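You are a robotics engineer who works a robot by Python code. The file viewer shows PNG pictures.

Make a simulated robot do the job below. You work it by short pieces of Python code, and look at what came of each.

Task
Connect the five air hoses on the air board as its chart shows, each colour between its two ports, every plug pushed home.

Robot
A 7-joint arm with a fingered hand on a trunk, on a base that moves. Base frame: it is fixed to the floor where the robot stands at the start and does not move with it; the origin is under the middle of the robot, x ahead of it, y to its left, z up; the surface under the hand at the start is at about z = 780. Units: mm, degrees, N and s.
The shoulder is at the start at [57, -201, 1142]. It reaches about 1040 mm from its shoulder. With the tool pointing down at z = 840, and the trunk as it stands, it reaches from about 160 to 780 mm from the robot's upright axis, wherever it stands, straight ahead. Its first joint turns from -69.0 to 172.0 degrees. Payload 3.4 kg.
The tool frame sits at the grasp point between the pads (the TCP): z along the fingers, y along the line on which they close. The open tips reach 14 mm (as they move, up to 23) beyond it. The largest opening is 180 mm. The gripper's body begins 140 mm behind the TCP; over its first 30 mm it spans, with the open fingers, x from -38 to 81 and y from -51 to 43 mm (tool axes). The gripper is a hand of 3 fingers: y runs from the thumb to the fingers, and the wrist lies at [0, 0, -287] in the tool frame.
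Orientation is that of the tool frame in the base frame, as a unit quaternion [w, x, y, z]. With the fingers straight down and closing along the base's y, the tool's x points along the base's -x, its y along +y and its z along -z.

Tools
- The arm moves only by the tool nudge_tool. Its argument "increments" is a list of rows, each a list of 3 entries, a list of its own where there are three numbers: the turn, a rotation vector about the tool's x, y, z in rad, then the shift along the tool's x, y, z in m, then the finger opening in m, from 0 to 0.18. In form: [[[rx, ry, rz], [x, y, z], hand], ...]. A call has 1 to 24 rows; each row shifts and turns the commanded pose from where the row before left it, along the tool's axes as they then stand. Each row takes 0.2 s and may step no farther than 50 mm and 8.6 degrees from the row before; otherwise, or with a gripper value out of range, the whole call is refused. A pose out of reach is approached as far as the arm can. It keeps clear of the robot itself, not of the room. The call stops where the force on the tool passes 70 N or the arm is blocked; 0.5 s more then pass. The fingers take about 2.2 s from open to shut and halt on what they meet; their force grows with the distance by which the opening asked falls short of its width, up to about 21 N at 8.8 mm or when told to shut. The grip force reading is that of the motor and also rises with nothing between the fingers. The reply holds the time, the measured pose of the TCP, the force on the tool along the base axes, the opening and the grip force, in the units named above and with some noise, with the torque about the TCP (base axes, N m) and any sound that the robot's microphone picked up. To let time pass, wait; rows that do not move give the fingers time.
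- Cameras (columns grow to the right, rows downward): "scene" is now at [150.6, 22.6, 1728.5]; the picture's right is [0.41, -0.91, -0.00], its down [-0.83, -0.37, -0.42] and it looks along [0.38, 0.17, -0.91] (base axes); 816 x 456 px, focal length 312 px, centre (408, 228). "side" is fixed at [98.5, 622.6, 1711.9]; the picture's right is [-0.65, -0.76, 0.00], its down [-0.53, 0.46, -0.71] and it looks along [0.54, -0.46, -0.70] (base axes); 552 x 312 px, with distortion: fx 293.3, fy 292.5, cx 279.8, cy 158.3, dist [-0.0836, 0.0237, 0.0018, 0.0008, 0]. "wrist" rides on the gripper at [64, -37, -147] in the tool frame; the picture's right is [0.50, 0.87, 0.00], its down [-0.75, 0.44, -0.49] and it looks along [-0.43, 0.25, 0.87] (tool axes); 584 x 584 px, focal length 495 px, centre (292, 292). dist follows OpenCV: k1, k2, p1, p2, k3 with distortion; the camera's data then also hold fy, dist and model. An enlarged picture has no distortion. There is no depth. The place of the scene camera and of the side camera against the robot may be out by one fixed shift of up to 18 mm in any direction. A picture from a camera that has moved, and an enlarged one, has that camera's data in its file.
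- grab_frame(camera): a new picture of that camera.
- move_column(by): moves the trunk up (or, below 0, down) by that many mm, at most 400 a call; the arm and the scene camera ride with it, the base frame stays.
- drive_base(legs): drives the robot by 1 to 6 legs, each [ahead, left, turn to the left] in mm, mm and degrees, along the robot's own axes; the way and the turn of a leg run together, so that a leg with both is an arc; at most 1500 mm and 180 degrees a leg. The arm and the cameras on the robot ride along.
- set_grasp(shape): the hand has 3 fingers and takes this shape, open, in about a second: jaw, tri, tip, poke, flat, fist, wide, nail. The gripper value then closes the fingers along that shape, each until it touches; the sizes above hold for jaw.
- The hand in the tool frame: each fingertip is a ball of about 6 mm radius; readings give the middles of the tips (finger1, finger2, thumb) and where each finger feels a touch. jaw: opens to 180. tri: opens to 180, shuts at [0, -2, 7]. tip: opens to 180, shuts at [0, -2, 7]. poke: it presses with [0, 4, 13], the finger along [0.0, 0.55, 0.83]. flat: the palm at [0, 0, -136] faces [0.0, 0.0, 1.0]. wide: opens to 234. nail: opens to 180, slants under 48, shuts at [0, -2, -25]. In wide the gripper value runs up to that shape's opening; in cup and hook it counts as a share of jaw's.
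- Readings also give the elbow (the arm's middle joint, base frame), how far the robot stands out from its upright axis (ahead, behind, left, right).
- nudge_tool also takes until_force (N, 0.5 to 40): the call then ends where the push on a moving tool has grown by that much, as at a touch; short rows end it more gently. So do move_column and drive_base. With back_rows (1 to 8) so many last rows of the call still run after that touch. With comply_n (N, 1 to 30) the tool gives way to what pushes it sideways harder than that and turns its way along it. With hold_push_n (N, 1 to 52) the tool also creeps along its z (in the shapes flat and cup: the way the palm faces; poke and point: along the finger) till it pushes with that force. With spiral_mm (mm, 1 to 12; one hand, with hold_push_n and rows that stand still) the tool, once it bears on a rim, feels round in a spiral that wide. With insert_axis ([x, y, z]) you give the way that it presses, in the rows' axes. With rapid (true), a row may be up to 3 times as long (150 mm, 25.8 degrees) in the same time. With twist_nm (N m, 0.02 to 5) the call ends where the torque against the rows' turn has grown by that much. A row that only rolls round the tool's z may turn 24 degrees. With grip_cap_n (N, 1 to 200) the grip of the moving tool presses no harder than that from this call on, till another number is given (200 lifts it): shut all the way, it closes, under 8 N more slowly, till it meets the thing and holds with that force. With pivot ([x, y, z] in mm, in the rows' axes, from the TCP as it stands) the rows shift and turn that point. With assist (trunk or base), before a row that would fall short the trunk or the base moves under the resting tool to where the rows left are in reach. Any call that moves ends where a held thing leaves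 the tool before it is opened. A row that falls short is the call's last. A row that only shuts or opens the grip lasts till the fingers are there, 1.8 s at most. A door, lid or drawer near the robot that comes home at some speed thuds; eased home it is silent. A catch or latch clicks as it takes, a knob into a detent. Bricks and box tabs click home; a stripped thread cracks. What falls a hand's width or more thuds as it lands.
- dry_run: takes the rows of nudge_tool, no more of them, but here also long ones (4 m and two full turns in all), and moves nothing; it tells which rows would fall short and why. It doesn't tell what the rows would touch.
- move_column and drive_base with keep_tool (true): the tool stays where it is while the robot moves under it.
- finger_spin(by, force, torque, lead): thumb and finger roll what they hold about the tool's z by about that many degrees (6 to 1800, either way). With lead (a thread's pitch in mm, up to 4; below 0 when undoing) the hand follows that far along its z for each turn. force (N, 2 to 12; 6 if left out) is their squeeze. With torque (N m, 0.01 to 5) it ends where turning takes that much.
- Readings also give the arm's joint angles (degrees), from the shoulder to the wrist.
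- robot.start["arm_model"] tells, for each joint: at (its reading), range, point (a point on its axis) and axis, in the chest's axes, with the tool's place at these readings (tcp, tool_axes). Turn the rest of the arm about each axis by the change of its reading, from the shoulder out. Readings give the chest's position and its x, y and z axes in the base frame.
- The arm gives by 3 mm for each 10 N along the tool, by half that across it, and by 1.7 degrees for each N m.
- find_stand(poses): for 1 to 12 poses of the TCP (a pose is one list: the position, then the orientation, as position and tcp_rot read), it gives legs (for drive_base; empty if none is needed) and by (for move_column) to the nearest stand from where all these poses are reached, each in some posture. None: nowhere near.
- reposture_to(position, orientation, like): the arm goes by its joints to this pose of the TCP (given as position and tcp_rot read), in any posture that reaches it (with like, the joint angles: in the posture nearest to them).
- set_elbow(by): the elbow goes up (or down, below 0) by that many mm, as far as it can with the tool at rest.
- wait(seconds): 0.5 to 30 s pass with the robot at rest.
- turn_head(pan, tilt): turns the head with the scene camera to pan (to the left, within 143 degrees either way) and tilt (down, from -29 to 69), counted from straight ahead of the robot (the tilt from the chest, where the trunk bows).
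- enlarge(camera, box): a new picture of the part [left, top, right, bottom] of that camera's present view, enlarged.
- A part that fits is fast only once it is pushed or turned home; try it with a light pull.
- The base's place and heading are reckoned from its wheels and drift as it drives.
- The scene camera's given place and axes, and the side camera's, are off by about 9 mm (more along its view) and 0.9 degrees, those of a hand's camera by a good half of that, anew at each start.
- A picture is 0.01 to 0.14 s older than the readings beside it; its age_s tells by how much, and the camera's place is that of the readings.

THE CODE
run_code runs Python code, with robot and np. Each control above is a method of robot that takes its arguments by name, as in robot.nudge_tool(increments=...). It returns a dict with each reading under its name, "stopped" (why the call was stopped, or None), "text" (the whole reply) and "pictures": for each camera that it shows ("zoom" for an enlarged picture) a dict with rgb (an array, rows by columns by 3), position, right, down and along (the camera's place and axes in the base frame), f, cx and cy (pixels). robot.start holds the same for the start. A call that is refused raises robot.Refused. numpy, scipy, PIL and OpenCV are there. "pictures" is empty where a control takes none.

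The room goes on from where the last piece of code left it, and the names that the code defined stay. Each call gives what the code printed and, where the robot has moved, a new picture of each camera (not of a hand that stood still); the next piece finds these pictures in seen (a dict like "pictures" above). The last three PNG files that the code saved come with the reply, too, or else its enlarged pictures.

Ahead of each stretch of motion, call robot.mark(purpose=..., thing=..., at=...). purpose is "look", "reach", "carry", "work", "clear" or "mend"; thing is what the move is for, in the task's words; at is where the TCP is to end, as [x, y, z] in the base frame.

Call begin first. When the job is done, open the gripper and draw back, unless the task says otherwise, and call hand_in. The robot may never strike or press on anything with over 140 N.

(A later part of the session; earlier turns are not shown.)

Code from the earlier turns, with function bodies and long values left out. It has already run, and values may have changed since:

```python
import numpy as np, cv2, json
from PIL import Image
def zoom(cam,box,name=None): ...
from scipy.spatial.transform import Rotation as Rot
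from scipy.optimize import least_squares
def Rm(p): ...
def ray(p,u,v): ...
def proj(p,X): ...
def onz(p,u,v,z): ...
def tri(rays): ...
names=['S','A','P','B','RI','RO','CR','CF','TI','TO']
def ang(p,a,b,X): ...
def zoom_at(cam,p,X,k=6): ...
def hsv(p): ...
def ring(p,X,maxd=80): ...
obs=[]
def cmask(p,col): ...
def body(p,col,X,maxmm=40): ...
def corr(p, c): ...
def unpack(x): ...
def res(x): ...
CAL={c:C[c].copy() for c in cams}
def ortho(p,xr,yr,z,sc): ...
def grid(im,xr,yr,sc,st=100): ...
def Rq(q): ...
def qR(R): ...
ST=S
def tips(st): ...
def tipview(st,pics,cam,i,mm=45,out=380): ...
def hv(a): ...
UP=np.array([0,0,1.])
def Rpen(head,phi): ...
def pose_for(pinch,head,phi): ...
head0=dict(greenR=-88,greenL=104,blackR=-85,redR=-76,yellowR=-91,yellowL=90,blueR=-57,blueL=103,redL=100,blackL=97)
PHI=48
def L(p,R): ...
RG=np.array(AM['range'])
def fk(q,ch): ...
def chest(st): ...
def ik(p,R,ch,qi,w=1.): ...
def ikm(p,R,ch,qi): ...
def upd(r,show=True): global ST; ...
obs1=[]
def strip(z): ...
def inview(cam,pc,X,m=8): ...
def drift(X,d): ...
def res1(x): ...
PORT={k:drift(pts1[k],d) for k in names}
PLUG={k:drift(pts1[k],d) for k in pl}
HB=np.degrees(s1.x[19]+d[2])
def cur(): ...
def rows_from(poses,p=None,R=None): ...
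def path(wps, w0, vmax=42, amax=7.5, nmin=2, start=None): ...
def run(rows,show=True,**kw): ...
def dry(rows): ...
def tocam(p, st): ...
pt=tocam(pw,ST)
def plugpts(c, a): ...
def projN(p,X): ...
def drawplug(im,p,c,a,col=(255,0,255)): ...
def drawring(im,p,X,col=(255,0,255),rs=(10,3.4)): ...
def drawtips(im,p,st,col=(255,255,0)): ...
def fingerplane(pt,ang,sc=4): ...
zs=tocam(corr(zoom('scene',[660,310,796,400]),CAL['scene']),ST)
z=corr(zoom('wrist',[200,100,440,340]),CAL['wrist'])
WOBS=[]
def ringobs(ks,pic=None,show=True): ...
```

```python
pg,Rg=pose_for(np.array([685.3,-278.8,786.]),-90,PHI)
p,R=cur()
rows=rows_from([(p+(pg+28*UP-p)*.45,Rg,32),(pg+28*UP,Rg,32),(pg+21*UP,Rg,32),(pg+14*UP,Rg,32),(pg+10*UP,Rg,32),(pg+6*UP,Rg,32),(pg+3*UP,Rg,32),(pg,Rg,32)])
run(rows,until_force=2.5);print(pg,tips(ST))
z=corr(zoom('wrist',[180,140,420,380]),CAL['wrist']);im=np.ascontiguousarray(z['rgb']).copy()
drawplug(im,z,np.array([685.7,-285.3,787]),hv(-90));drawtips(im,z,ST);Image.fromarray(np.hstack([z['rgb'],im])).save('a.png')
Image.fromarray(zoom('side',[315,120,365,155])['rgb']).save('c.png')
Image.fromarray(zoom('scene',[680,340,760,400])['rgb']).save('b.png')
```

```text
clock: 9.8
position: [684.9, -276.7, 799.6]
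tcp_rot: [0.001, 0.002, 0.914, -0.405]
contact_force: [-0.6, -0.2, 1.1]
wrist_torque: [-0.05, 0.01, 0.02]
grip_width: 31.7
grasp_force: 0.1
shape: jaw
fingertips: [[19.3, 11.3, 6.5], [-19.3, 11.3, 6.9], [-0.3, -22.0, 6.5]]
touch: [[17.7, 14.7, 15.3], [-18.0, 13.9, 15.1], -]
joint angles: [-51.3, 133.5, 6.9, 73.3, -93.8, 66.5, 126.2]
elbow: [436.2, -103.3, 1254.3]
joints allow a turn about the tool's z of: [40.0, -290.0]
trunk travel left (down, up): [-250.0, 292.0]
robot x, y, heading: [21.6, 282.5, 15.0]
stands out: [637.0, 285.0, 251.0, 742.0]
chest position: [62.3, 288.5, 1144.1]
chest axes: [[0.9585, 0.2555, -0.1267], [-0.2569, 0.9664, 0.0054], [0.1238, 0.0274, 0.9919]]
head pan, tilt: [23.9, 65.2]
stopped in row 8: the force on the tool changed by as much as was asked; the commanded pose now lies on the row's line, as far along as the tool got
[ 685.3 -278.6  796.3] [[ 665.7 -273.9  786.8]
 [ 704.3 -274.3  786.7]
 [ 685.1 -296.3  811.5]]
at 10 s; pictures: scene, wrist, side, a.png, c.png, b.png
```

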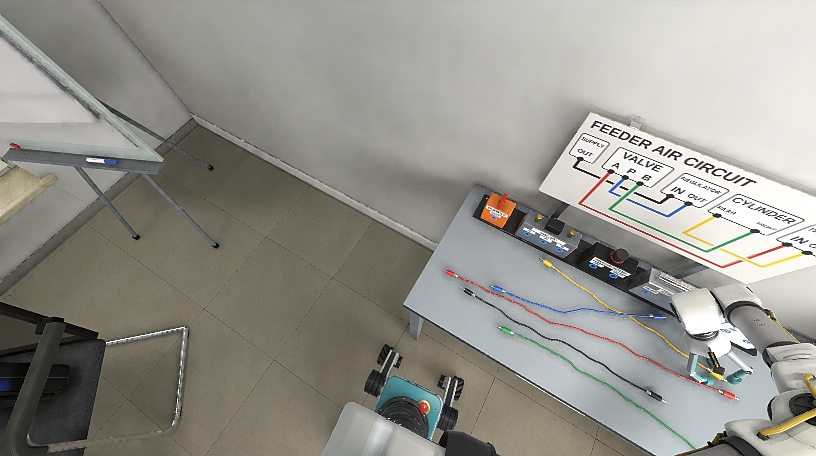

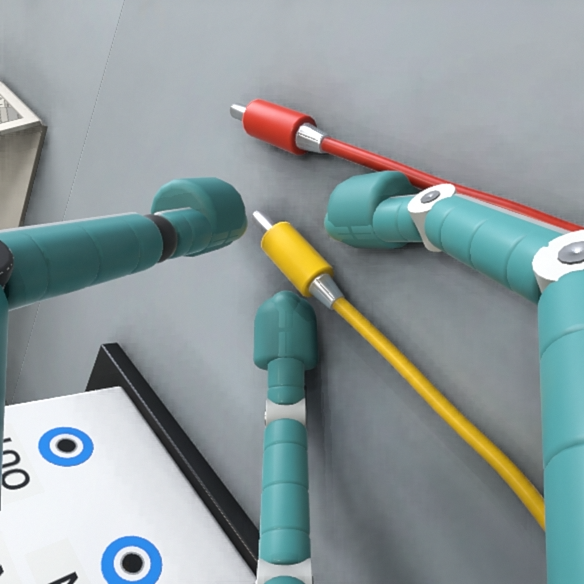

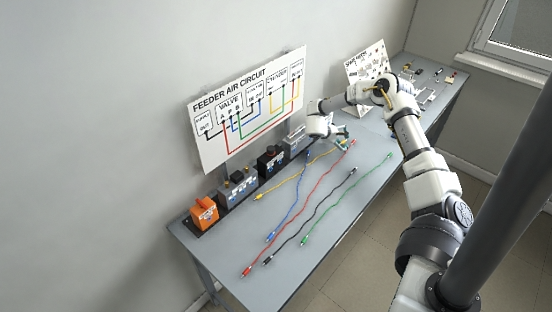

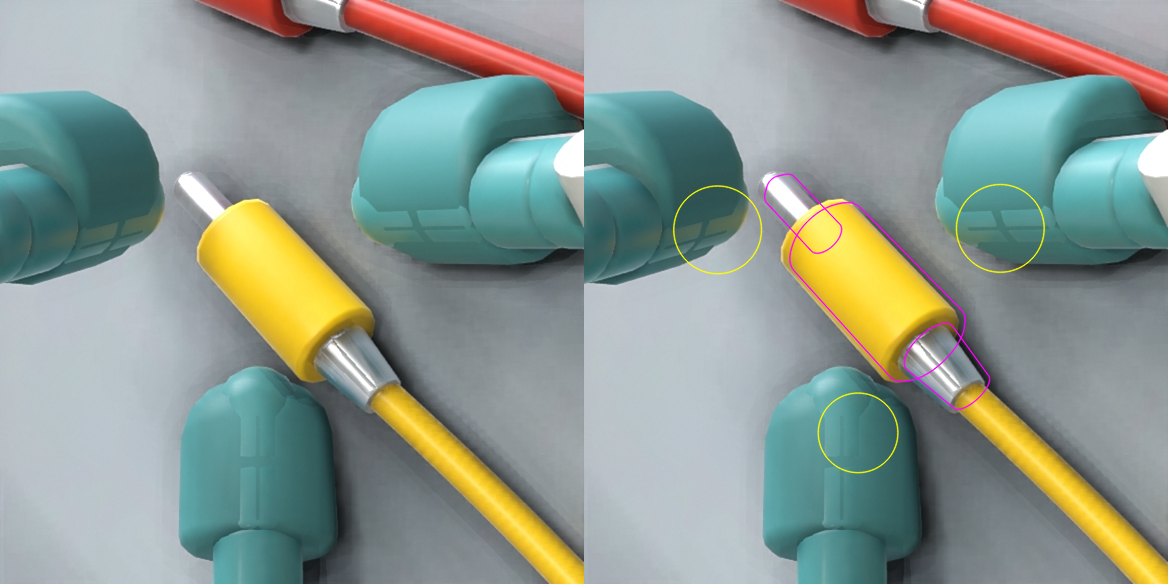

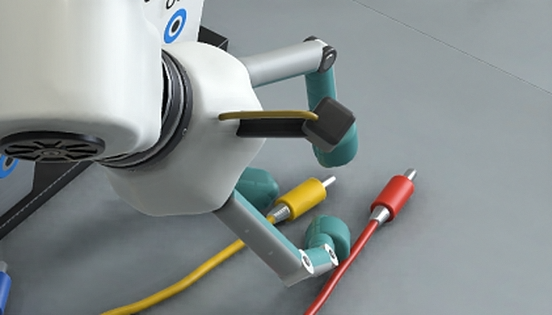

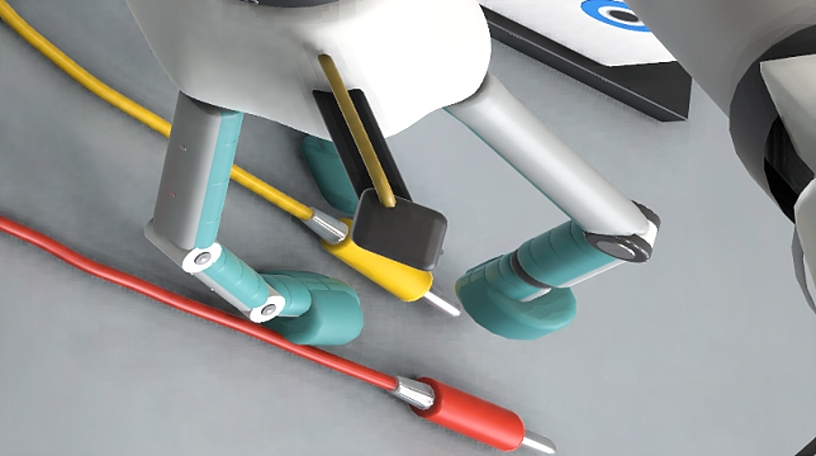

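```python
p,R=cur()
run(rows_from([(p+[1.0,0,0],R,26),(p+[1.0,0,-.6],R,20),(p+[1.0,0,-.6],R,13),(p+[1.0,0,-.6],R,13)]))
z=corr(zoom('wrist',[180,140,420,380]),CAL['wrist']);im=np.ascontiguousarray(z['rgb']).copy()
drawplug(im,z,np.array([685.7,-285.3,787]),hv(-90));drawtips(im,z,ST);Image.fromarray(np.hstack([z['rgb'],im])).save('a.png')
Image.fromarray(zoom('side',[315,120,365,155])['rgb']).save('c.png')
Image.fromarray(zoom('scene',[680,340,760,400])['rgb']).save('b.png')
```

```text
clock: 12.1
position: [685.8, -278.9, 799.1]
tcp_rot: [0.001, 0.002, 0.914, -0.405]
contact_force: [0.8, -1.0, 0.7]
mean force: [-0.05, -0.43, 0.56]
wrist_torque: [0.01, 0.0, 0.02]
grip_width: 13.1
grasp_force: 0.1
shape: jaw
fingertips: [[13.6, 8.0, 7.6], [-13.0, 9.0, 8.5], [-0.7, -12.5, 6.9]]
touch: [[6.9, 9.3, 7.9], [-7.4, 9.4, 9.4], -]
joint angles: [-51.5, 133.6, 7.0, 73.3, -93.7, 66.6, 126.2]
elbow: [437.9, -101.4, 1255.2]
joints allow a turn about the tool's z of: [40.0, -290.0]
trunk travel left (down, up): [-250.0, 292.0]
robot x, y, heading: [21.6, 282.5, 15.0]
stands out: [638.0, 285.0, 251.0, 735.0]
chest position: [62.6, 288.2, 1144.1]
chest axes: [[0.9584, 0.2556, -0.1269], [-0.2569, 0.9664, 0.0057], [0.1241, 0.0271, 0.9919]]
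head pan, tilt: [23.9, 65.2]
stopped in row 4: the held thing left the tool; the commanded pose is now the measured one
at 12 s; pictures: scene, wrist, side, a.png, c.png, b.png
```

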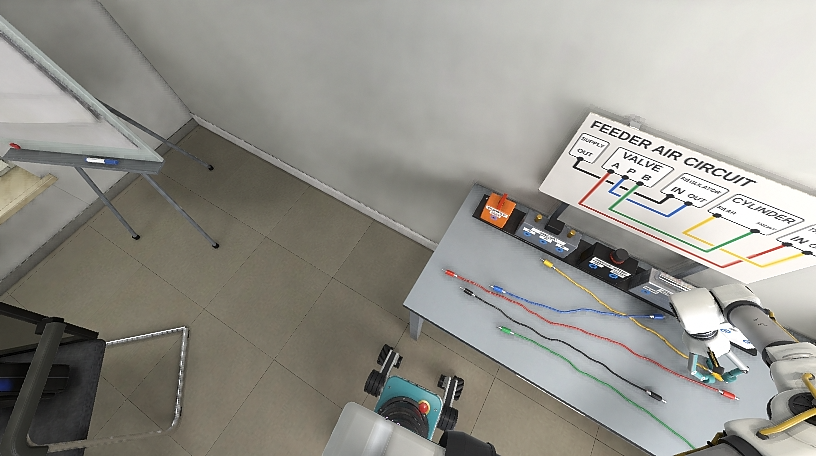

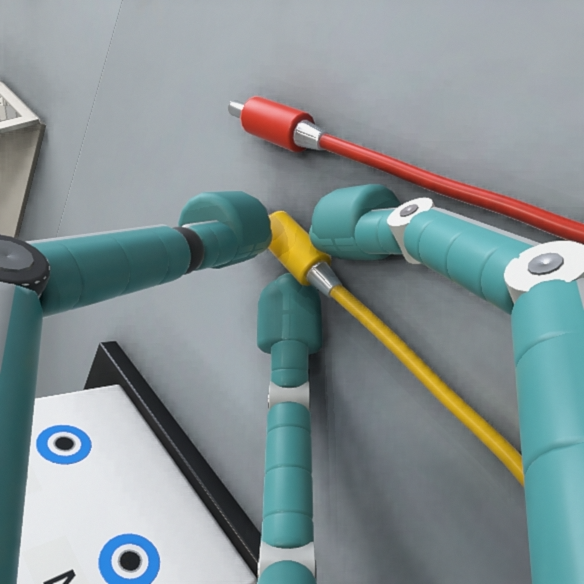

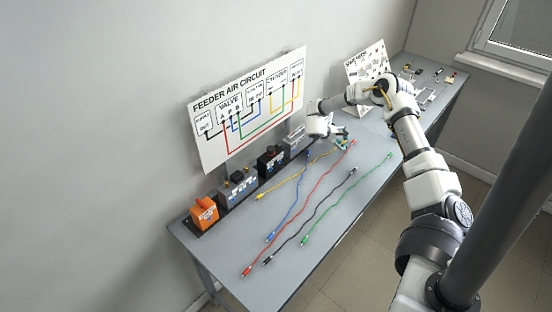

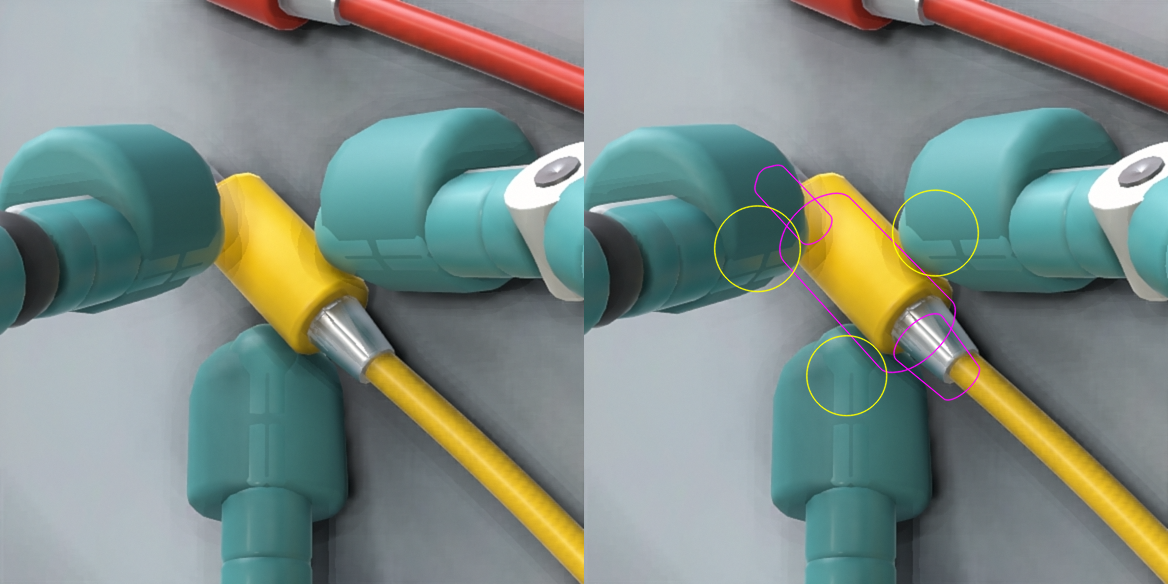

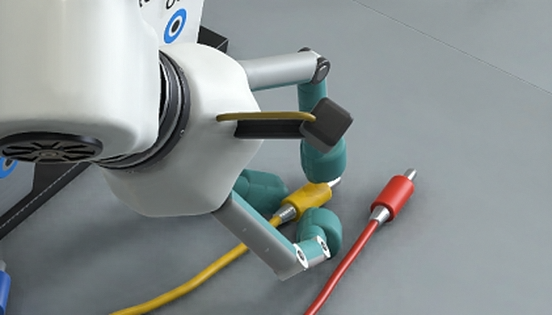

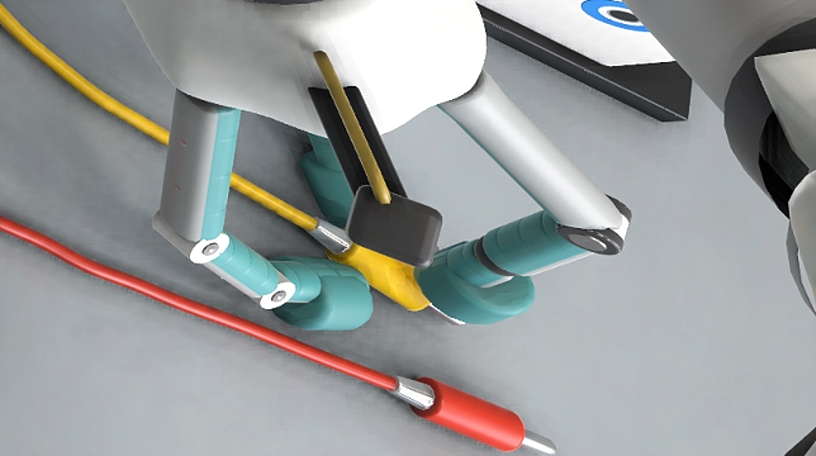

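```python
DIM=dict(r=7.,h=13.,ch=.6)
def axv(yaw,pit): return hv(yaw)*np.cos(np.radians(pit))+UP*np.sin(np.radians(pit))
def bodypts(c,a,r=None,h=None):
    r=r or DIM['r'];h=h or DIM['h'];ch=DIM['ch']
    e1=np.cross(a,[0.13,0.21,1.]);e1/=np.linalg.norm(e1);e2=np.cross(a,e1);th=np.linspace(0,2*np.pi,64,endpoint=False)
    ci=np.outer(np.cos(th),e1)+np.outer(np.sin(th),e2)
    return np.vstack([c+s*a+q*ci for s,q in((h,r-ch),(h-ch,r),(ch-h,r),(-h,r-ch))])
from scipy.spatial import ConvexHull
def sdist(uv,P):
    eq=ConvexHull(uv).equations;return (P@eq[:,:2].T+eq[:,2]).max(1)
def edgepts(z,col,X,m=None):
    s_=z['f']/(Rm(z)@(X-z['position']))[2]
    if m is None:m=body(z,col,X,25)
    h=hsv(z).astype(int);teal=((h[...,0]>83)&(h[...,0]<99)&(h[...,1]>70)).astype(np.uint8)
    teal=cv2.morphologyEx(teal,cv2.MORPH_OPEN,np.ones((7,7),np.uint8));k=int(1.6*s_)|1
    teal=cv2.dilate(teal,np.ones((k,k),np.uint8))
    c=max(cv2.findContours(m,cv2.RETR_EXTERNAL,cv2.CHAIN_APPROX_NONE)[0],key=len)[:,0]
    hull=sdist(c.astype(float),c.astype(float))>-.25*s_-.5
    ok=(teal[c[:,1],c[:,0]]==0)&hull&(c.min(1)>1)&(c[:,0]<m.shape[1]-2)&(c[:,1]<m.shape[0]-2)
    return c[ok]+.5,s_
def showfit(z,P,c,a,name=None):
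    im=np.ascontiguousarray(z['rgb']).copy();drawplug(im,z,c,a)
    for u in P.astype(int):im[u[1],u[0]]=(0,255,255)
    if name:Image.fromarray(im).save(name)
    return im
def wz(X,k=3.5): return corr(zoom_at('wrist',corr(seen['wrist'],CAL['wrist']),X,k),CAL['wrist'])
X=np.array([654,-324.5,787]);z=wz(X,4);P,s_=edgepts(z,'red',X)
for zz in (785,787):
    f=least_squares(lambda v:sdist(projN(z,bodypts(np.r_[v[:2],zz],axv(v[2],0),v[3],v[4])),P)+.5,[654,-324.5,-75,7,13],loss='cauchy',f_scale=1.);print(zz,f.x.round(2).tolist(),np.median(np.abs(f.fun)))
i1=showfit(z,P,np.r_[f.x[:2],787],axv(f.x[2],0))
X=np.array([686,-290,787]);z=wz(X,4);P,s_=edgepts(z,'yellow',X)
g=least_squares(lambda v:sdist(projN(z,bodypts(v[:3],axv(v[3],v[4]),f.x[3],f.x[4])),P)+.5,[686,-290,787,-90,0],loss='cauchy',f_scale=1.);print(g.x,np.median(np.abs(g.fun)))
i2=showfit(z,P,g.x[:3],axv(*g.x[3:]));Image.fromarray(np.hstack([i1,i2])).save('a.png')
p,R=cur();print([p+R@np.array(t) for t in ST['touch'][:2]],tips(ST));ringobs(['TI','TO']);
```

```text
785 [654.51, -325.31, -75.52, 7.01, 14.29] 0.3488022556343964
787 [654.78, -326.4, -75.55, 6.92, 11.01] 0.3674463432904602
[ 682.8 -288.4  789.5  -88.    -3.8] 0.4150632190287453
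[array([ 678.9, -278.5,  786.9]), array([ 693.2, -279.6,  785.8])] [[ 672.2 -279.1  788. ]
 [ 698.8 -279.2  786.8]
 [ 686.4 -292.4  803.7]]
TI left,up,radius [3.35, 3.07, 10.58] inl 0.78 D 204
TO left,up,radius [2.51, 3.03, 10.62] inl 1.00 D 231
at 12 s; pictures: a.png
```

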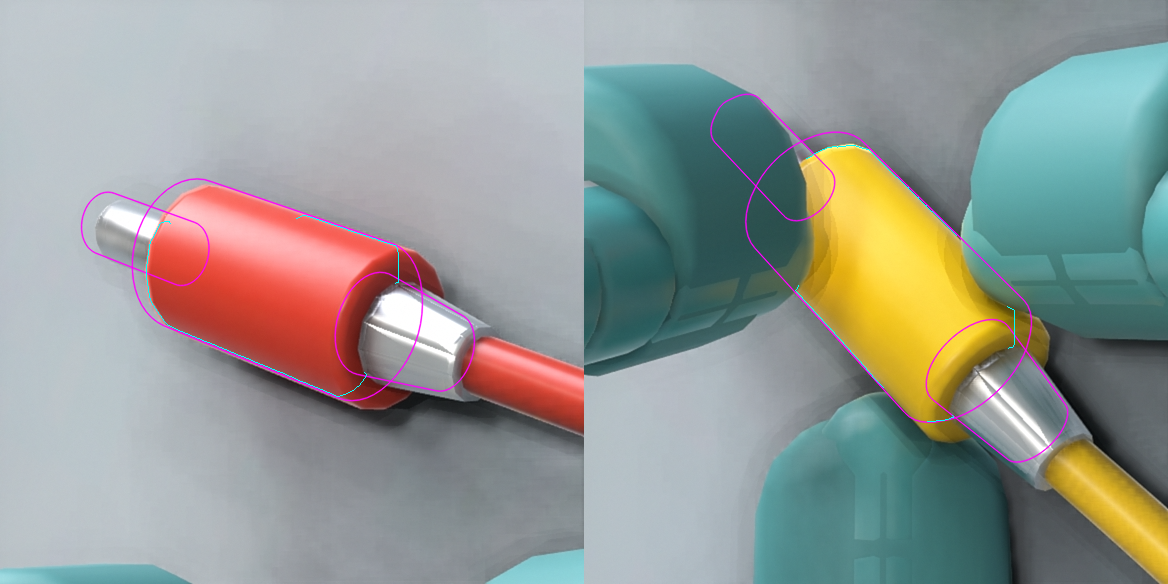

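```python
def body2(z,col,X):
    m0=body(z,col,X,25);m=cv2.morphologyEx(cmask(z,col),cv2.MORPH_OPEN,np.ones((3,3),np.uint8))
    s_=z['f']/(Rm(z)@(X-z['position']))[2];k=int(9*s_)|1
    m=m&cv2.dilate(m0,cv2.getStructuringElement(cv2.MORPH_ELLIPSE,(k,k)))
    n,lab=cv2.connectedComponents(m);i=np.bincount(lab[(m0>0)&(lab>0)]).argmax();return (lab==i).astype(np.uint8)
X=np.array([654,-324.5,787]);z=wz(X,4);P,s_=edgepts(z,'red',X,body2(z,'red',X))
for zz in (785,787):
    f=least_squares(lambda v:sdist(projN(z,bodypts(np.r_[v[:2],zz],axv(v[2],0),v[3],v[4])),P)+.5,[654,-324.5,-75,7,13],loss='cauchy',f_scale=1.);print(zz,f.x.round(2).tolist(),np.median(np.abs(f.fun)))
i1=showfit(z,P,np.r_[f.x[:2],787],axv(f.x[2],0))
X=np.array([686,-290,787]);z=wz(X,4);P,s_=edgepts(z,'yellow',X,body2(z,'yellow',X))
g=least_squares(lambda v:sdist(projN(z,bodypts(v[:3],axv(v[3],v[4]),f.x[3],f.x[4])),P)+.5,[686,-290,787,-90,0],loss='cauchy',f_scale=1.);print(g.x,np.median(np.abs(g.fun)))
i2=showfit(z,P,g.x[:3],axv(*g.x[3:]));Image.fromarray(np.hstack([i1,i2])).save('a.png')
```

```text
785 [654.69, -325.91, -75.48, 7.02, 13.61] 0.449522709946379
787 [654.19, -324.0, -75.48, 6.92, 13.42] 0.44952288277305286
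[ 682.7 -286.1  789.7  -87.4   -5.1] 0.28773068640852983
at 12 s; pictures: a.png
```

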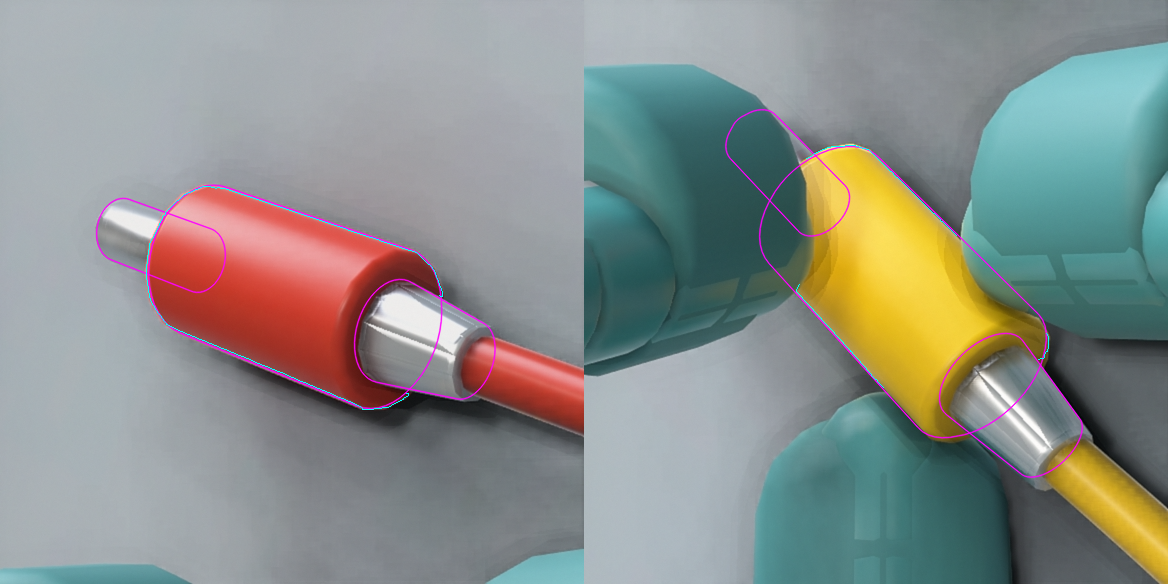

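```python
DIM.update(r=7.,h=13.4)
def look(col,Xt=(0,0,15),name='a.png'):
    p,R=cur();X=p+R@np.array(Xt,float);z=wz(X,3);Image.fromarray(z['rgb']).save(name);return z
p,R=cur()
run(rows_from([(p,R,7),(p,R,7),(p,R,7)]))
look('yellow');
```

```text
clock: 13.6
position: [685.9, -276.5, 802.0]
tcp_rot: [0.001, 0.002, 0.914, -0.405]
contact_force: [0.0, 1.3, 3.0]
mean force: [-0.21, 0.2, 1.0]
wrist_torque: [-0.02, -0.03, 0.02]
grip_width: 8.8
grasp_force: 9.9
shape: jaw
fingertips: [[8.0, 2.0, 6.4], [-7.8, 0.3, 5.4], [0.3, -4.5, 4.9]]
touch: [[5.0, 2.2, 10.7], [-5.6, 0.9, 11.5], -]
joint angles: [-51.1, 133.5, 6.9, 73.3, -93.7, 66.7, 126.0]
elbow: [437.3, -101.4, 1257.8]
joints allow a turn about the tool's z of: [40.0, -290.0]
trunk travel left (down, up): [-250.0, 292.0]
robot x, y, heading: [21.6, 282.5, 15.0]
stands out: [638.0, 285.0, 251.0, 730.0]
chest position: [62.4, 288.5, 1144.1]
chest axes: [[0.9584, 0.2556, -0.1268], [-0.257, 0.9664, 0.0054], [0.1239, 0.0274, 0.9919]]
head pan, tilt: [23.9, 65.2]
stopped in row 3: the held thing left the tool; the commanded pose is now the measured one
at 14 s; pictures: scene, wrist, side, a.png
```

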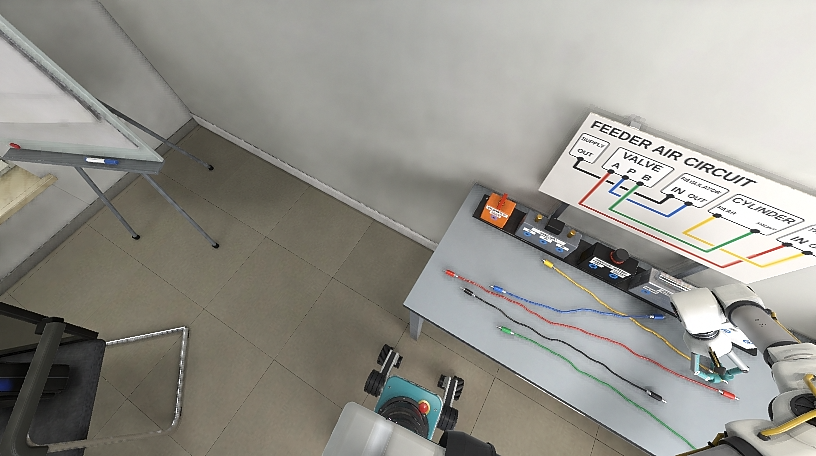

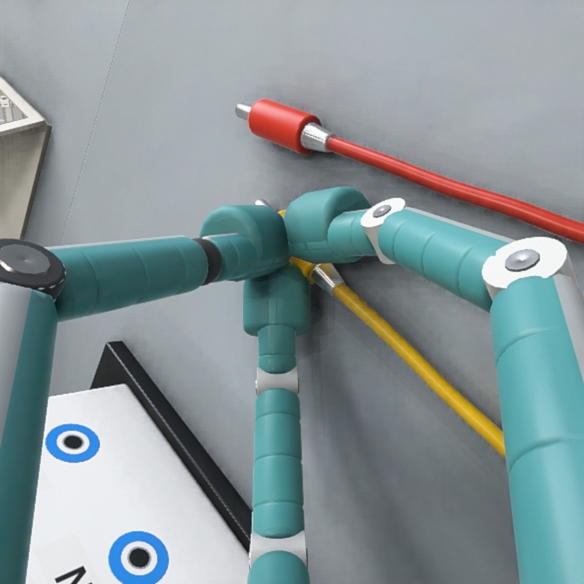

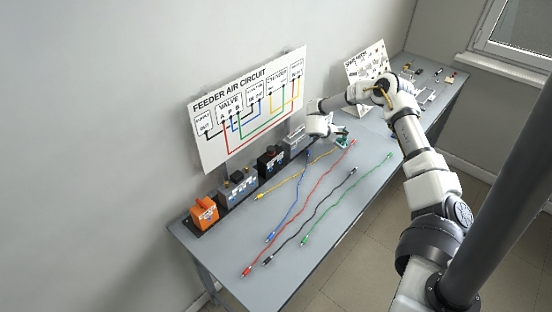

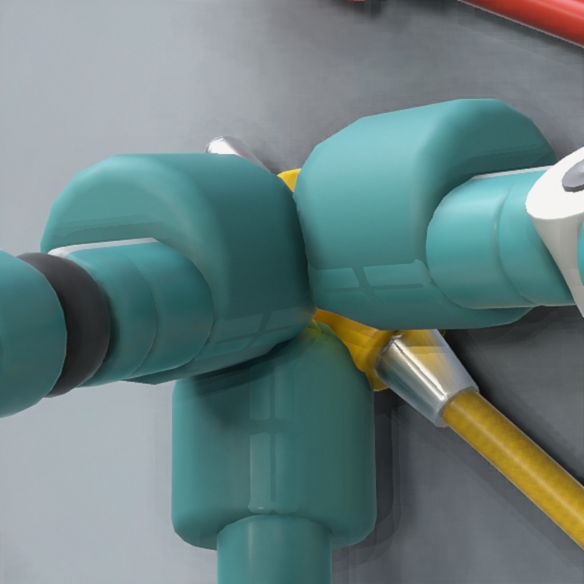

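```python
def Rgen(head,phi,roll=0): return Rpen(head,phi)@Rot.from_euler('z',roll,degrees=True).as_matrix()
def posef(pinch,head,phi,roll=0): return np.array(pinch)-Rpen(head,phi)@np.array([0,8,9.]),Rgen(head,phi,roll)
ch=chest(ST)
for roll in (0,-120):
  print('roll',roll)
  for k in list(PLUG)+['S','P','RI','CR','TO']:
    p_,R_=posef(PLUG[k],head0[k],58,roll) if k in PLUG else posef(PORT[k]-20*hv(HB),HB,58,roll)
    if k in PLUG and k.endswith('R'): qi=np.array([-40,125,20,100,-115,80,130+roll])
    else: qi=np.array([50,60,-60,100,-90,55,(-40 if k in PLUG else 40)+roll])
    q,e=ikm(p_,R_,ch,qi);m=np.minimum(q-RG[:,0],RG[:,1]-q);print(' ',k,q.round(),'e%.0f m%.0f'%(e,m.min()),fk(q,ch)[2][3].round())
```

```text
roll 0
  greenR [ -13.  110.  -23.  104. -132.   80.  140.] e0 m32 [ 290. -234. 1241.]
  greenL [  13.   84.  -41.  112.  -39.   49. -104.] e0 m32 [ 256. -257. 1085.]
  blackR [ -53.  128.   19.  110. -115.   93.  157.] e0 m13 [ 426. -125. 1239.]
  redR [ -47.  121.    9.   88. -125.   72.  133.] e0 m19 [ 392. -164. 1235.]
  yellowR [ -61.  134.   16.   69. -104.   76.  131.] e0 m5 [ 455.  -91. 1215.]
  yellowL [ 53.  62. -62.  73. -43.  61. -93.] e0 m54 [ 365. -172. 1008.]
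  blueR [ -59.  136.   28.   94. -128.   78.  135.] e0 m7 [ 461.  -74. 1231.]
  blueL [ 40.  66. -55.  99. -53.  56. -87.] e0 m45 [ 328. -196.  999.]
  redL [ 46.  53. -61. 107. -74.  44. -61.] e0 m37 [ 371. -131.  952.]
  blackL [ 31.  63. -49. 113. -70.  44. -67.] e0 m31 [ 310. -191.  970.]
  S [  97.   24. -105.  111. -153.   87.  105.] e0 m11 [ 514.   74. 1135.]
  P [  95.   52. -103.  125. -160.   76.   95.] e0 m4 [ 454. -105. 1123.]
  RI [  43.   76.  -47.  125. -157.   57.   69.] e0 m7 [ 305. -231. 1063.]
  CR [  85.   94.  -94.  112. -147.   29.   62.] e0 m17 [ 235. -268. 1138.]
  TO [  70.   97. -100.   84.   32.    8. -119.] e0 m47 [ 211. -274. 1145.]
roll -120
  greenR [ -25.  118.  -21.  104. -126.   73.   26.] e0 m29 [ 329. -201. 1270.]
  greenL [   6.   32.   14.  119.  -90.  105. -172.] e86 m0 [211. -96. 821.]
  blackR [ -52.  131.   15.  110. -113.   90.   39.] e0 m14 [ 433. -110. 1250.]
  redR [ -47.  123.    7.   88. -124.   70.   14.] e0 m19 [ 397. -157. 1241.]
  yellowR [ -61.  134.   16.   69. -103.   75.   11.] e0 m5 [ 456.  -90. 1215.]
  yellowL [  30.   46.  -11.   90.  -90.   78. -172.] e96 m0 [ 329. -126.  905.]
  blueR [ -59.  136.   27.   94. -128.   77.   15.] e0 m7 [ 461.  -72. 1233.]
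  blueL [  21.   41.  -10.  108.  -90.   84. -172.] e73 m0 [ 291. -113.  865.]
  redL [  31.   42.  -36.  108.  -90.   61. -172.] e13 m0 [329. -95. 878.]
  blackL [  16.   47.  -20.  116.  -90.   65. -172.] e23 m0 [ 268. -141.  877.]
  S [ 103.   21. -112.  111. -150.   84.  -10.] e0 m14 [ 514.   91. 1167.]
  P [ 100.   50. -110.  125. -159.   76.  -21.] e0 m5 [ 460.  -96. 1145.]
  RI [  39.   76.  -42.  125. -157.   57.  -53.] e0 m7 [ 302. -231. 1055.]
  CR [  87.   94.  -97.  112. -146.   29.  -59.] e0 m18 [ 234. -268. 1137.]
  TO [ 141.  105. -147.   72.  -52.   23. -172.] e12 m0 [ 184. -271. 1063.]
at 14 s; pictures: none, as the robot has not moved
```

```python
PHI=58;ROLL=-120;PIN=np.array([0,8,7.5])
def posef(pinch,head,phi=None,roll=None):
    phi=PHI if phi is None else phi;roll=ROLL if roll is None else roll
    return np.array(pinch)-Rpen(head,phi)@PIN,Rgen(head,phi,roll)
pg,Rg=posef([685.5,-281.5,786.5],-89)
p,R=cur();pre=pg-28*Rg[:,2]+12*UP
rows=path([(p+[-3,8,32],Rgen(-90,49,-8),24),(pg+[-8,25,60],Rgen(-89,54,-60),30),(pre+[0,4,14],Rgen(-89,57.5,-110),30),(pre,Rg,30)],9)
dry(rows)
robot.mark(purpose='mend',thing='yellow hose plug',at=[float(a) for a in pg])
run(rows);print(pre)
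```

```text
17 every row is in reach
fingertips at the last pose, as now bent (base frame): [[687.0, -263.0, 826.0], [681.0, -257.0, 817.0], [689.0, -259.0, 820.0]]
clock: 18.6
position: [684.8, -256.3, 824.5]
tcp_rot: [0.418, 0.761, -0.43, 0.247]
contact_force: [-0.6, 0.9, -0.1]
wrist_torque: [-0.03, -0.01, -0.01]
grip_width: 29.6
grasp_force: 0.0
shape: jaw
fingertips: [[18.2, 11.4, 7.0], [-17.4, 10.4, 7.9], [0.6, -20.9, 6.7]]
joint angles: [-54.9, 137.4, 11.4, 76.6, -101.8, 76.3, 14.4]
elbow: [452.7, -72.0, 1252.3]
joints allow a turn about the tool's z of: [160.0, -180.0]
trunk travel left (down, up): [-250.0, 292.0]
robot x, y, heading: [21.6, 282.5, 15.0]
stands out: [656.0, 285.0, 251.0, 718.0]
chest position: [63.1, 288.2, 1146.4]
chest axes: [[0.9588, 0.2556, -0.1237], [-0.257, 0.9664, 0.0055], [0.1209, 0.0265, 0.9923]]
head pan, tilt: [23.9, 65.2]
[ 685.  -255.6  824.1]
at 19 s; pictures: scene, wrist, side
```

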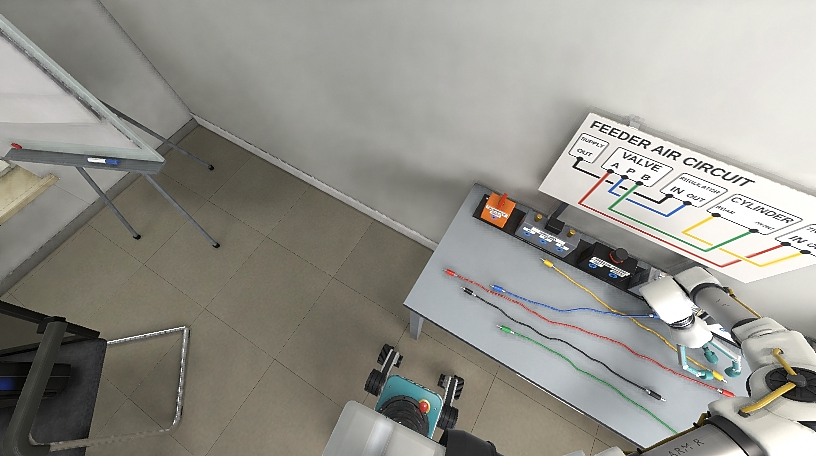

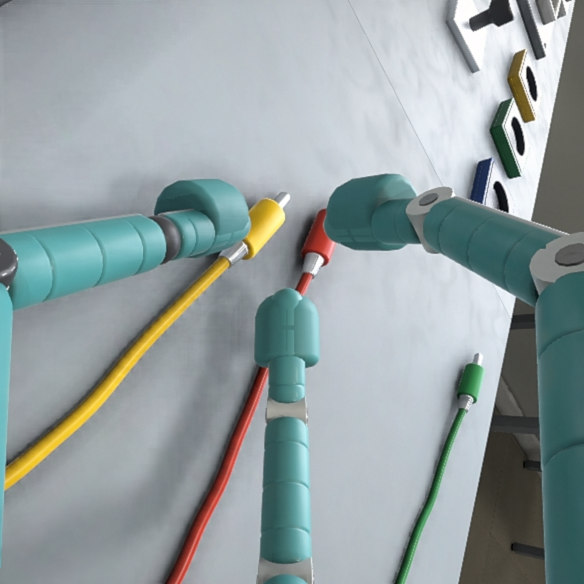

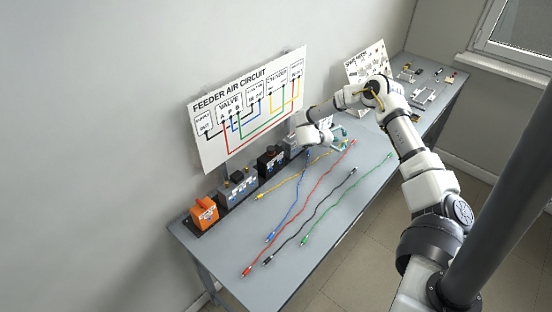

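```python
ZT=786.3
def fittable(col,X,head,zz=None,k=4.5,name='a.png',mask=None):
    zz=zz or ZT;X=np.array([X[0],X[1],zz]);z=wz(X,k);P,s_=edgepts(z,col,X,body2(z,col,X) if mask is None else mask(z,X))
    c0=onz(z,*P.mean(0),zz);best=None
    for st in (X,c0):
        f=least_squares(lambda v:sdist(projN(z,bodypts(np.r_[v[:2],zz],axv(v[2],0))),P)+.5,[st[0],st[1],head],loss='cauchy',f_scale=1.5)
        if best is None or f.cost<best.cost:best=f
    f=best;c=np.r_[f.x[:2],zz]
    g=least_squares(lambda v:sdist(projN(z,bodypts(v[:3],axv(v[3],0))),P)+.5,[*c,f.x[2]],loss='cauchy',f_scale=1.)
    print(col,'on bench',f.x.round(2).tolist(),'med %.2f'%np.median(np.abs(f.fun)),'free z',g.x,len(P))
    return c,f.x[2],showfit(z,P,c,axv(f.x[2],0),name)
c,hd,i1=fittable('yellow',[685.5,-289],-89,name=None)
c2,hd2,i2=fittable('green',[487,-385],-88,name=None,k=6)
c3,hd3,i3=fittable('red',[654.4,-325],-75.5,name=None,k=6)
Image.fromarray(np.hstack([i1,i2,i3])).save('a.png')
```

```text
yellow on bench [688.61, -287.62, -90.35] med 0.65 free z [ 688.1 -288.9  785.1  -90.1] 433
green on bench [491.6, -383.22, -88.49] med 1.44 free z [ 485.5 -388.9  782.7  -86.3] 522
red on bench [660.08, -322.91, -75.67] med 0.56 free z [ 659.7 -323.5  785.7  -75.5] 486
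at 19 s; pictures: a.png
```

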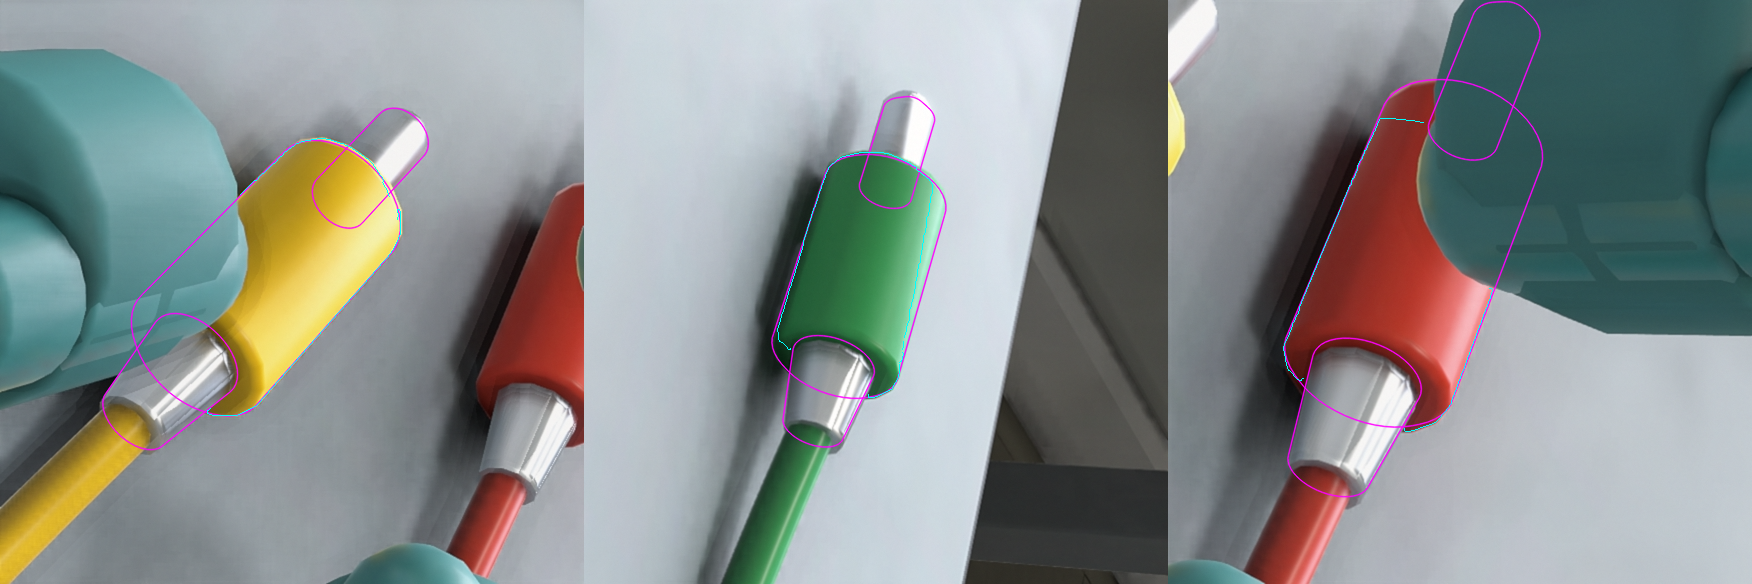

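```python
def rawcam(pic): return {k:v for k,v in pic.items() if k!='rgb'}
HO=[]  # (name, raw camera, uv, sigma_mm, group)
for o in WOBS: HO.append((o['k'],o['z'],o['uv'],.3,round(o['t'])))
zr=[o['z'] for o in WOBS if round(o['t'])==12][0]
HO.append(('redR',zr,proj(corr(zr,CAL['wrist']),[654.45,-324.95,786]),.3,12))
HO.append(('yel12',zr,proj(corr(zr,CAL['wrist']),[683.8,-287.6,787.3]),.5,12))
z6=[o['z'] for o in WOBS if round(o['t'])==6][0]
HO.append(('redR',z6,proj(corr(z6,CAL['wrist']),[654.0,-324.5,787]),.6,6))
zn=rawcam(seen['wrist'])
HO.append(('redR',zn,proj(corr(zn,CAL['wrist']),[660.0,-323.0,786.2]),.3,19))
HO.append(('greenR',zn,proj(corr(zn,CAL['wrist']),[490.6,-383.2,786.3]),1.,19))
HO.append(('yel19',zn,proj(corr(zn,CAL['wrist']),[688.5,-287.9,786.0]),.3,19))
for k,cam,z,u,v in obs:
    if cam=='wrist':HO.append((k,z,np.array([u,v]),.4 if k in names else .8,0))
for k,cam,z,u,v in obs1:
    if cam=='wrist':HO.append((k,z,np.array([u,v]),.4 if k in names else .8,3))
def handeye(HO,extra=None,show=True):
    pk=sorted({o[0] for o in HO if o[0] not in names});gs=sorted({o[4] for o in HO})
    init={k:(PLUG[k][:2] if k in PLUG else np.array([686,-288.])) for k in pk}
    def un(x):
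        c=x[:6];x0,th,zp,zt=x[6:10];t=np.array([-np.sin(th),np.cos(th),0]);P={k:np.array([x0,0,zp])+t*x[13+i] for i,k in enumerate(names)}
        for i,k in enumerate(pk):P[k]=np.r_[x[23+2*i:25+2*i],zt]
        G={g:x[23+2*len(pk)+6*i:][:6] for i,g in enumerate(gs)}
        return c,P,x[10:13],G
    def f(x):
        c,P,d,G=un(x);r=[]
        for k,z,uv,sg,g in HO:
            X=drift(P[k],d) if g==0 else P[k];q=corr(z,c+G[g]);D=(Rm(q)@(X-q['position']))[2]
            r+=list((proj(q,X)-uv)*D/q['f']/sg)
        r+=list(c[:3]/np.radians(.4))+list(c[3:]/3.5)+[(x[9]-785.8)/1.2]
        for g in gs:r+=list(G[g][:3]/np.radians(.08))+list(G[g][3:]/.5)
        if 'yel12' in P:r.append((P['yel12'][0]-685.8)/.7)
        if extra:r+=extra(c,P)
        return np.array(r)
    x=np.r_[CAL['wrist'],759,np.radians(HB),827,786,-3,2,0,[PORT[k][1] for k in names],np.concatenate([init[k] for k in pk]),np.zeros(6*len(gs))]
    s=least_squares(f,x,loss='soft_l1',x_scale='jac');c,P,d,G=un(s.x)
    if show:
        cov=np.linalg.pinv(s.jac.T@s.jac);sd_=np.sqrt(np.diag(cov))
        print('rms',np.sqrt(np.mean(s.fun**2)),'rot',np.degrees(c[:3]).round(2).tolist(),'shift',c[3:],'sd',np.degrees(sd_[:3]).round(2).tolist(),sd_[3:6],'HB',np.degrees(s.x[7]),'zp,zt',s.x[8:10])
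        print({k:P[k].round(1).tolist() for k in P})
    return c,P,np.degrees(s.x[7])
cc,PP,hb=handeye(HO)
```

```text
rms 0.27450200662492835 rot [0.18, -0.08, -0.0] shift [1.1 1.3 3.1] sd [0.2, 0.15, 0.15] [0.7 1.2 1.2] HB 7.469847528501013 zp,zt [827.9 785.8]
{'S': [704.1, 432.5, 827.9], 'A': [718.9, 320.2, 827.9], 'P': [725.6, 268.6, 827.9], 'B': [732.4, 216.9, 827.9], 'RI': [745.8, 114.6, 827.9], 'RO': [753.6, 55.0, 827.9], 'CR': [765.6, -36.3, 827.9], 'CF': [780.7, -151.5, 827.9], 'TI': [792.9, -244.9, 827.9], 'TO': [800.3, -300.6, 827.9], 'blackL': [465.6, 364.8, 785.8], 'blackR': [535.6, -172.2, 785.8], 'blueL': [527.6, 299.1, 785.8], 'blueR': [743.2, -107.4, 785.8], 'greenL': [438.9, 218.9, 785.8], 'greenR': [489.1, -381.7, 785.8], 'redL': [479.9, 441.4, 785.8], 'redR': [656.8, -321.9, 785.8], 'yel12': [685.9, -286.0, 785.8], 'yel19': [685.2, -287.2, 785.8], 'yellowL': [694.2, 219.8, 785.8], 'yellowR': [688.3, -284.1, 785.8]}
at 19 s; pictures: none, as the robot has not moved
```

```python
CAL['wrist']=cc.copy();HB=hb;PORT={k:PP[k] for k in names};ZT=785.8
for k in PLUG:PLUG[k]=PP[k]
def brief(r=None):
    r=r or ST;p,R=np.array(r['position']),Rq(r['tcp_rot'])
    print('t',r['clock'],'pos',p,'F',r['contact_force'],r.get('mean force',''),'w',r['grip_width'],'grip',r['grasp_force'],'q',np.round(r['joint angles']))
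    Rr=Rot.from_euler('z',ROLL,degrees=True).as_matrix()
    print(' tips(pen)',[(Rr@np.array(t)).round(1).tolist() for t in r['fingertips']],'touch(pen)',[(Rr@np.array(t)).round(1).tolist() if isinstance(t,(list,tuple)) else None for t in r.get('touch',[])])
    for l in r['text'].split('\n'):
        if l.split(':')[0] not in KNOWN:print(' >>',l)
KNOWN={'clock','position','tcp_rot','contact_force','mean force','wrist_torque','grip_width','grasp_force','shape','fingertips','touch','joint angles','elbow',"joints allow a turn about the tool's z of",'trunk travel left (down, up)','robot x, y, heading','stands out','chest position','chest axes','head pan, tilt'}
pg,Rg=posef([685.2,-281.0,785.0],-90.3)
run(rows_from([(pg+[0,9,22],Rg,28),(pg+[0,2,13],Rg,28),(pg+8*UP,Rg,28),(pg+5*UP,Rg,28),(pg+2.5*UP,Rg,28),(pg,Rg,28)]),False,until_force=2.5);brief();print(pg,tips(ST))
look('yellow');
```

```text
t 21.2 pos [ 685.9 -279.   797.8] F [-0.2, 0.4, 2.0]  w 26.6 grip 0.0 q [ -59.  137.   12.   72. -101.   74.   14.]
 tips(pen) [[0.1, -19.9, 7.3], [16.6, 9.3, 7.9], [-17.9, 10.2, 6.4]] touch(pen) [None, [24.6, 18.2, 7.5], [-16.0, 14.3, 14.7]]
 >> stopped in row 6: the force on the tool changed by as much as was asked; the commanded pose now lies on the row's line, as far along as the tool got
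[ 685.2 -278.9  795.8] [[ 685.7 -295.7  810.8]
 [ 669.3 -280.7  785.8]
 [ 703.8 -279.1  785.7]]
at 21 s; pictures: scene, wrist, side, a.png
```

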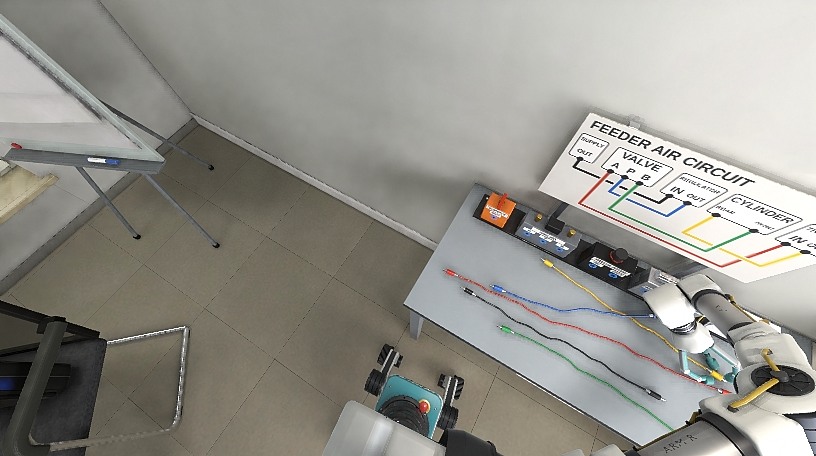

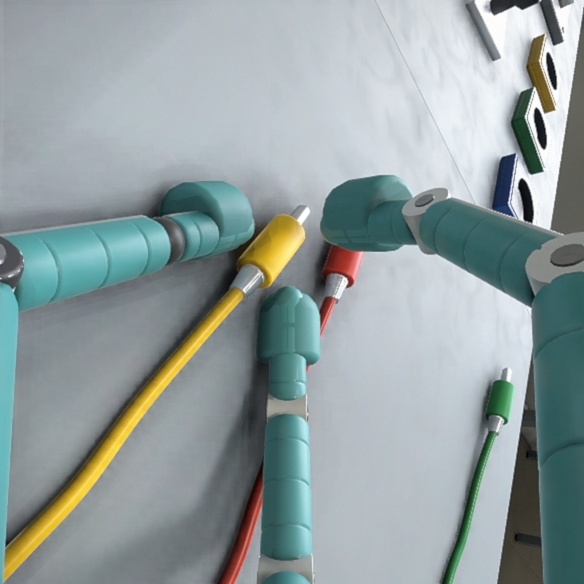

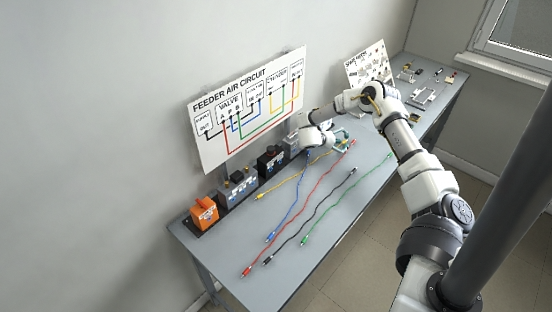

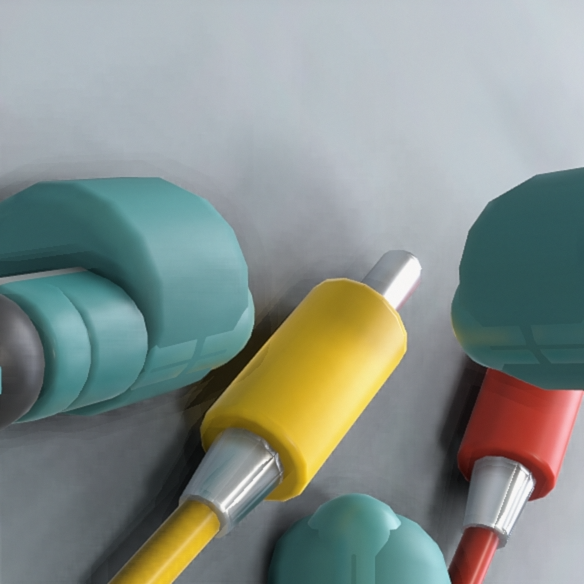

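```python
p,R=cur()
run(rows_from([(p+[-.5,0,-.5],R,23),(p+[-.5,0,-1.2],R,19),(p+[-.5,0,-1.2],R,13),(p+[-.5,0,-1.2],R,13)]),False,grip_cap_n=6);brief();print(tips(ST))
look('yellow');
```

```text
t 22.2 pos [ 684.4 -279.2  799.7] F [-0.3, 0.0, 0.3]  w 21.8 grip 0.1 q [ -59.  137.   12.   72. -101.   74.   14.]
 tips(pen) [[0.3, -17.4, 6.8], [16.9, 9.1, 8.1], [-16.0, 9.0, 8.2]] touch(pen) [None, None, [-15.3, 13.6, 14.9]]
 >> stopped in row 1: the held thing left the tool; the commanded pose is now the measured one
[[ 684.  -294.2  810.8]
 [ 667.5 -281.2  787.7]
 [ 700.4 -281.5  787.7]]
at 22 s; pictures: scene, wrist, side, a.png
```

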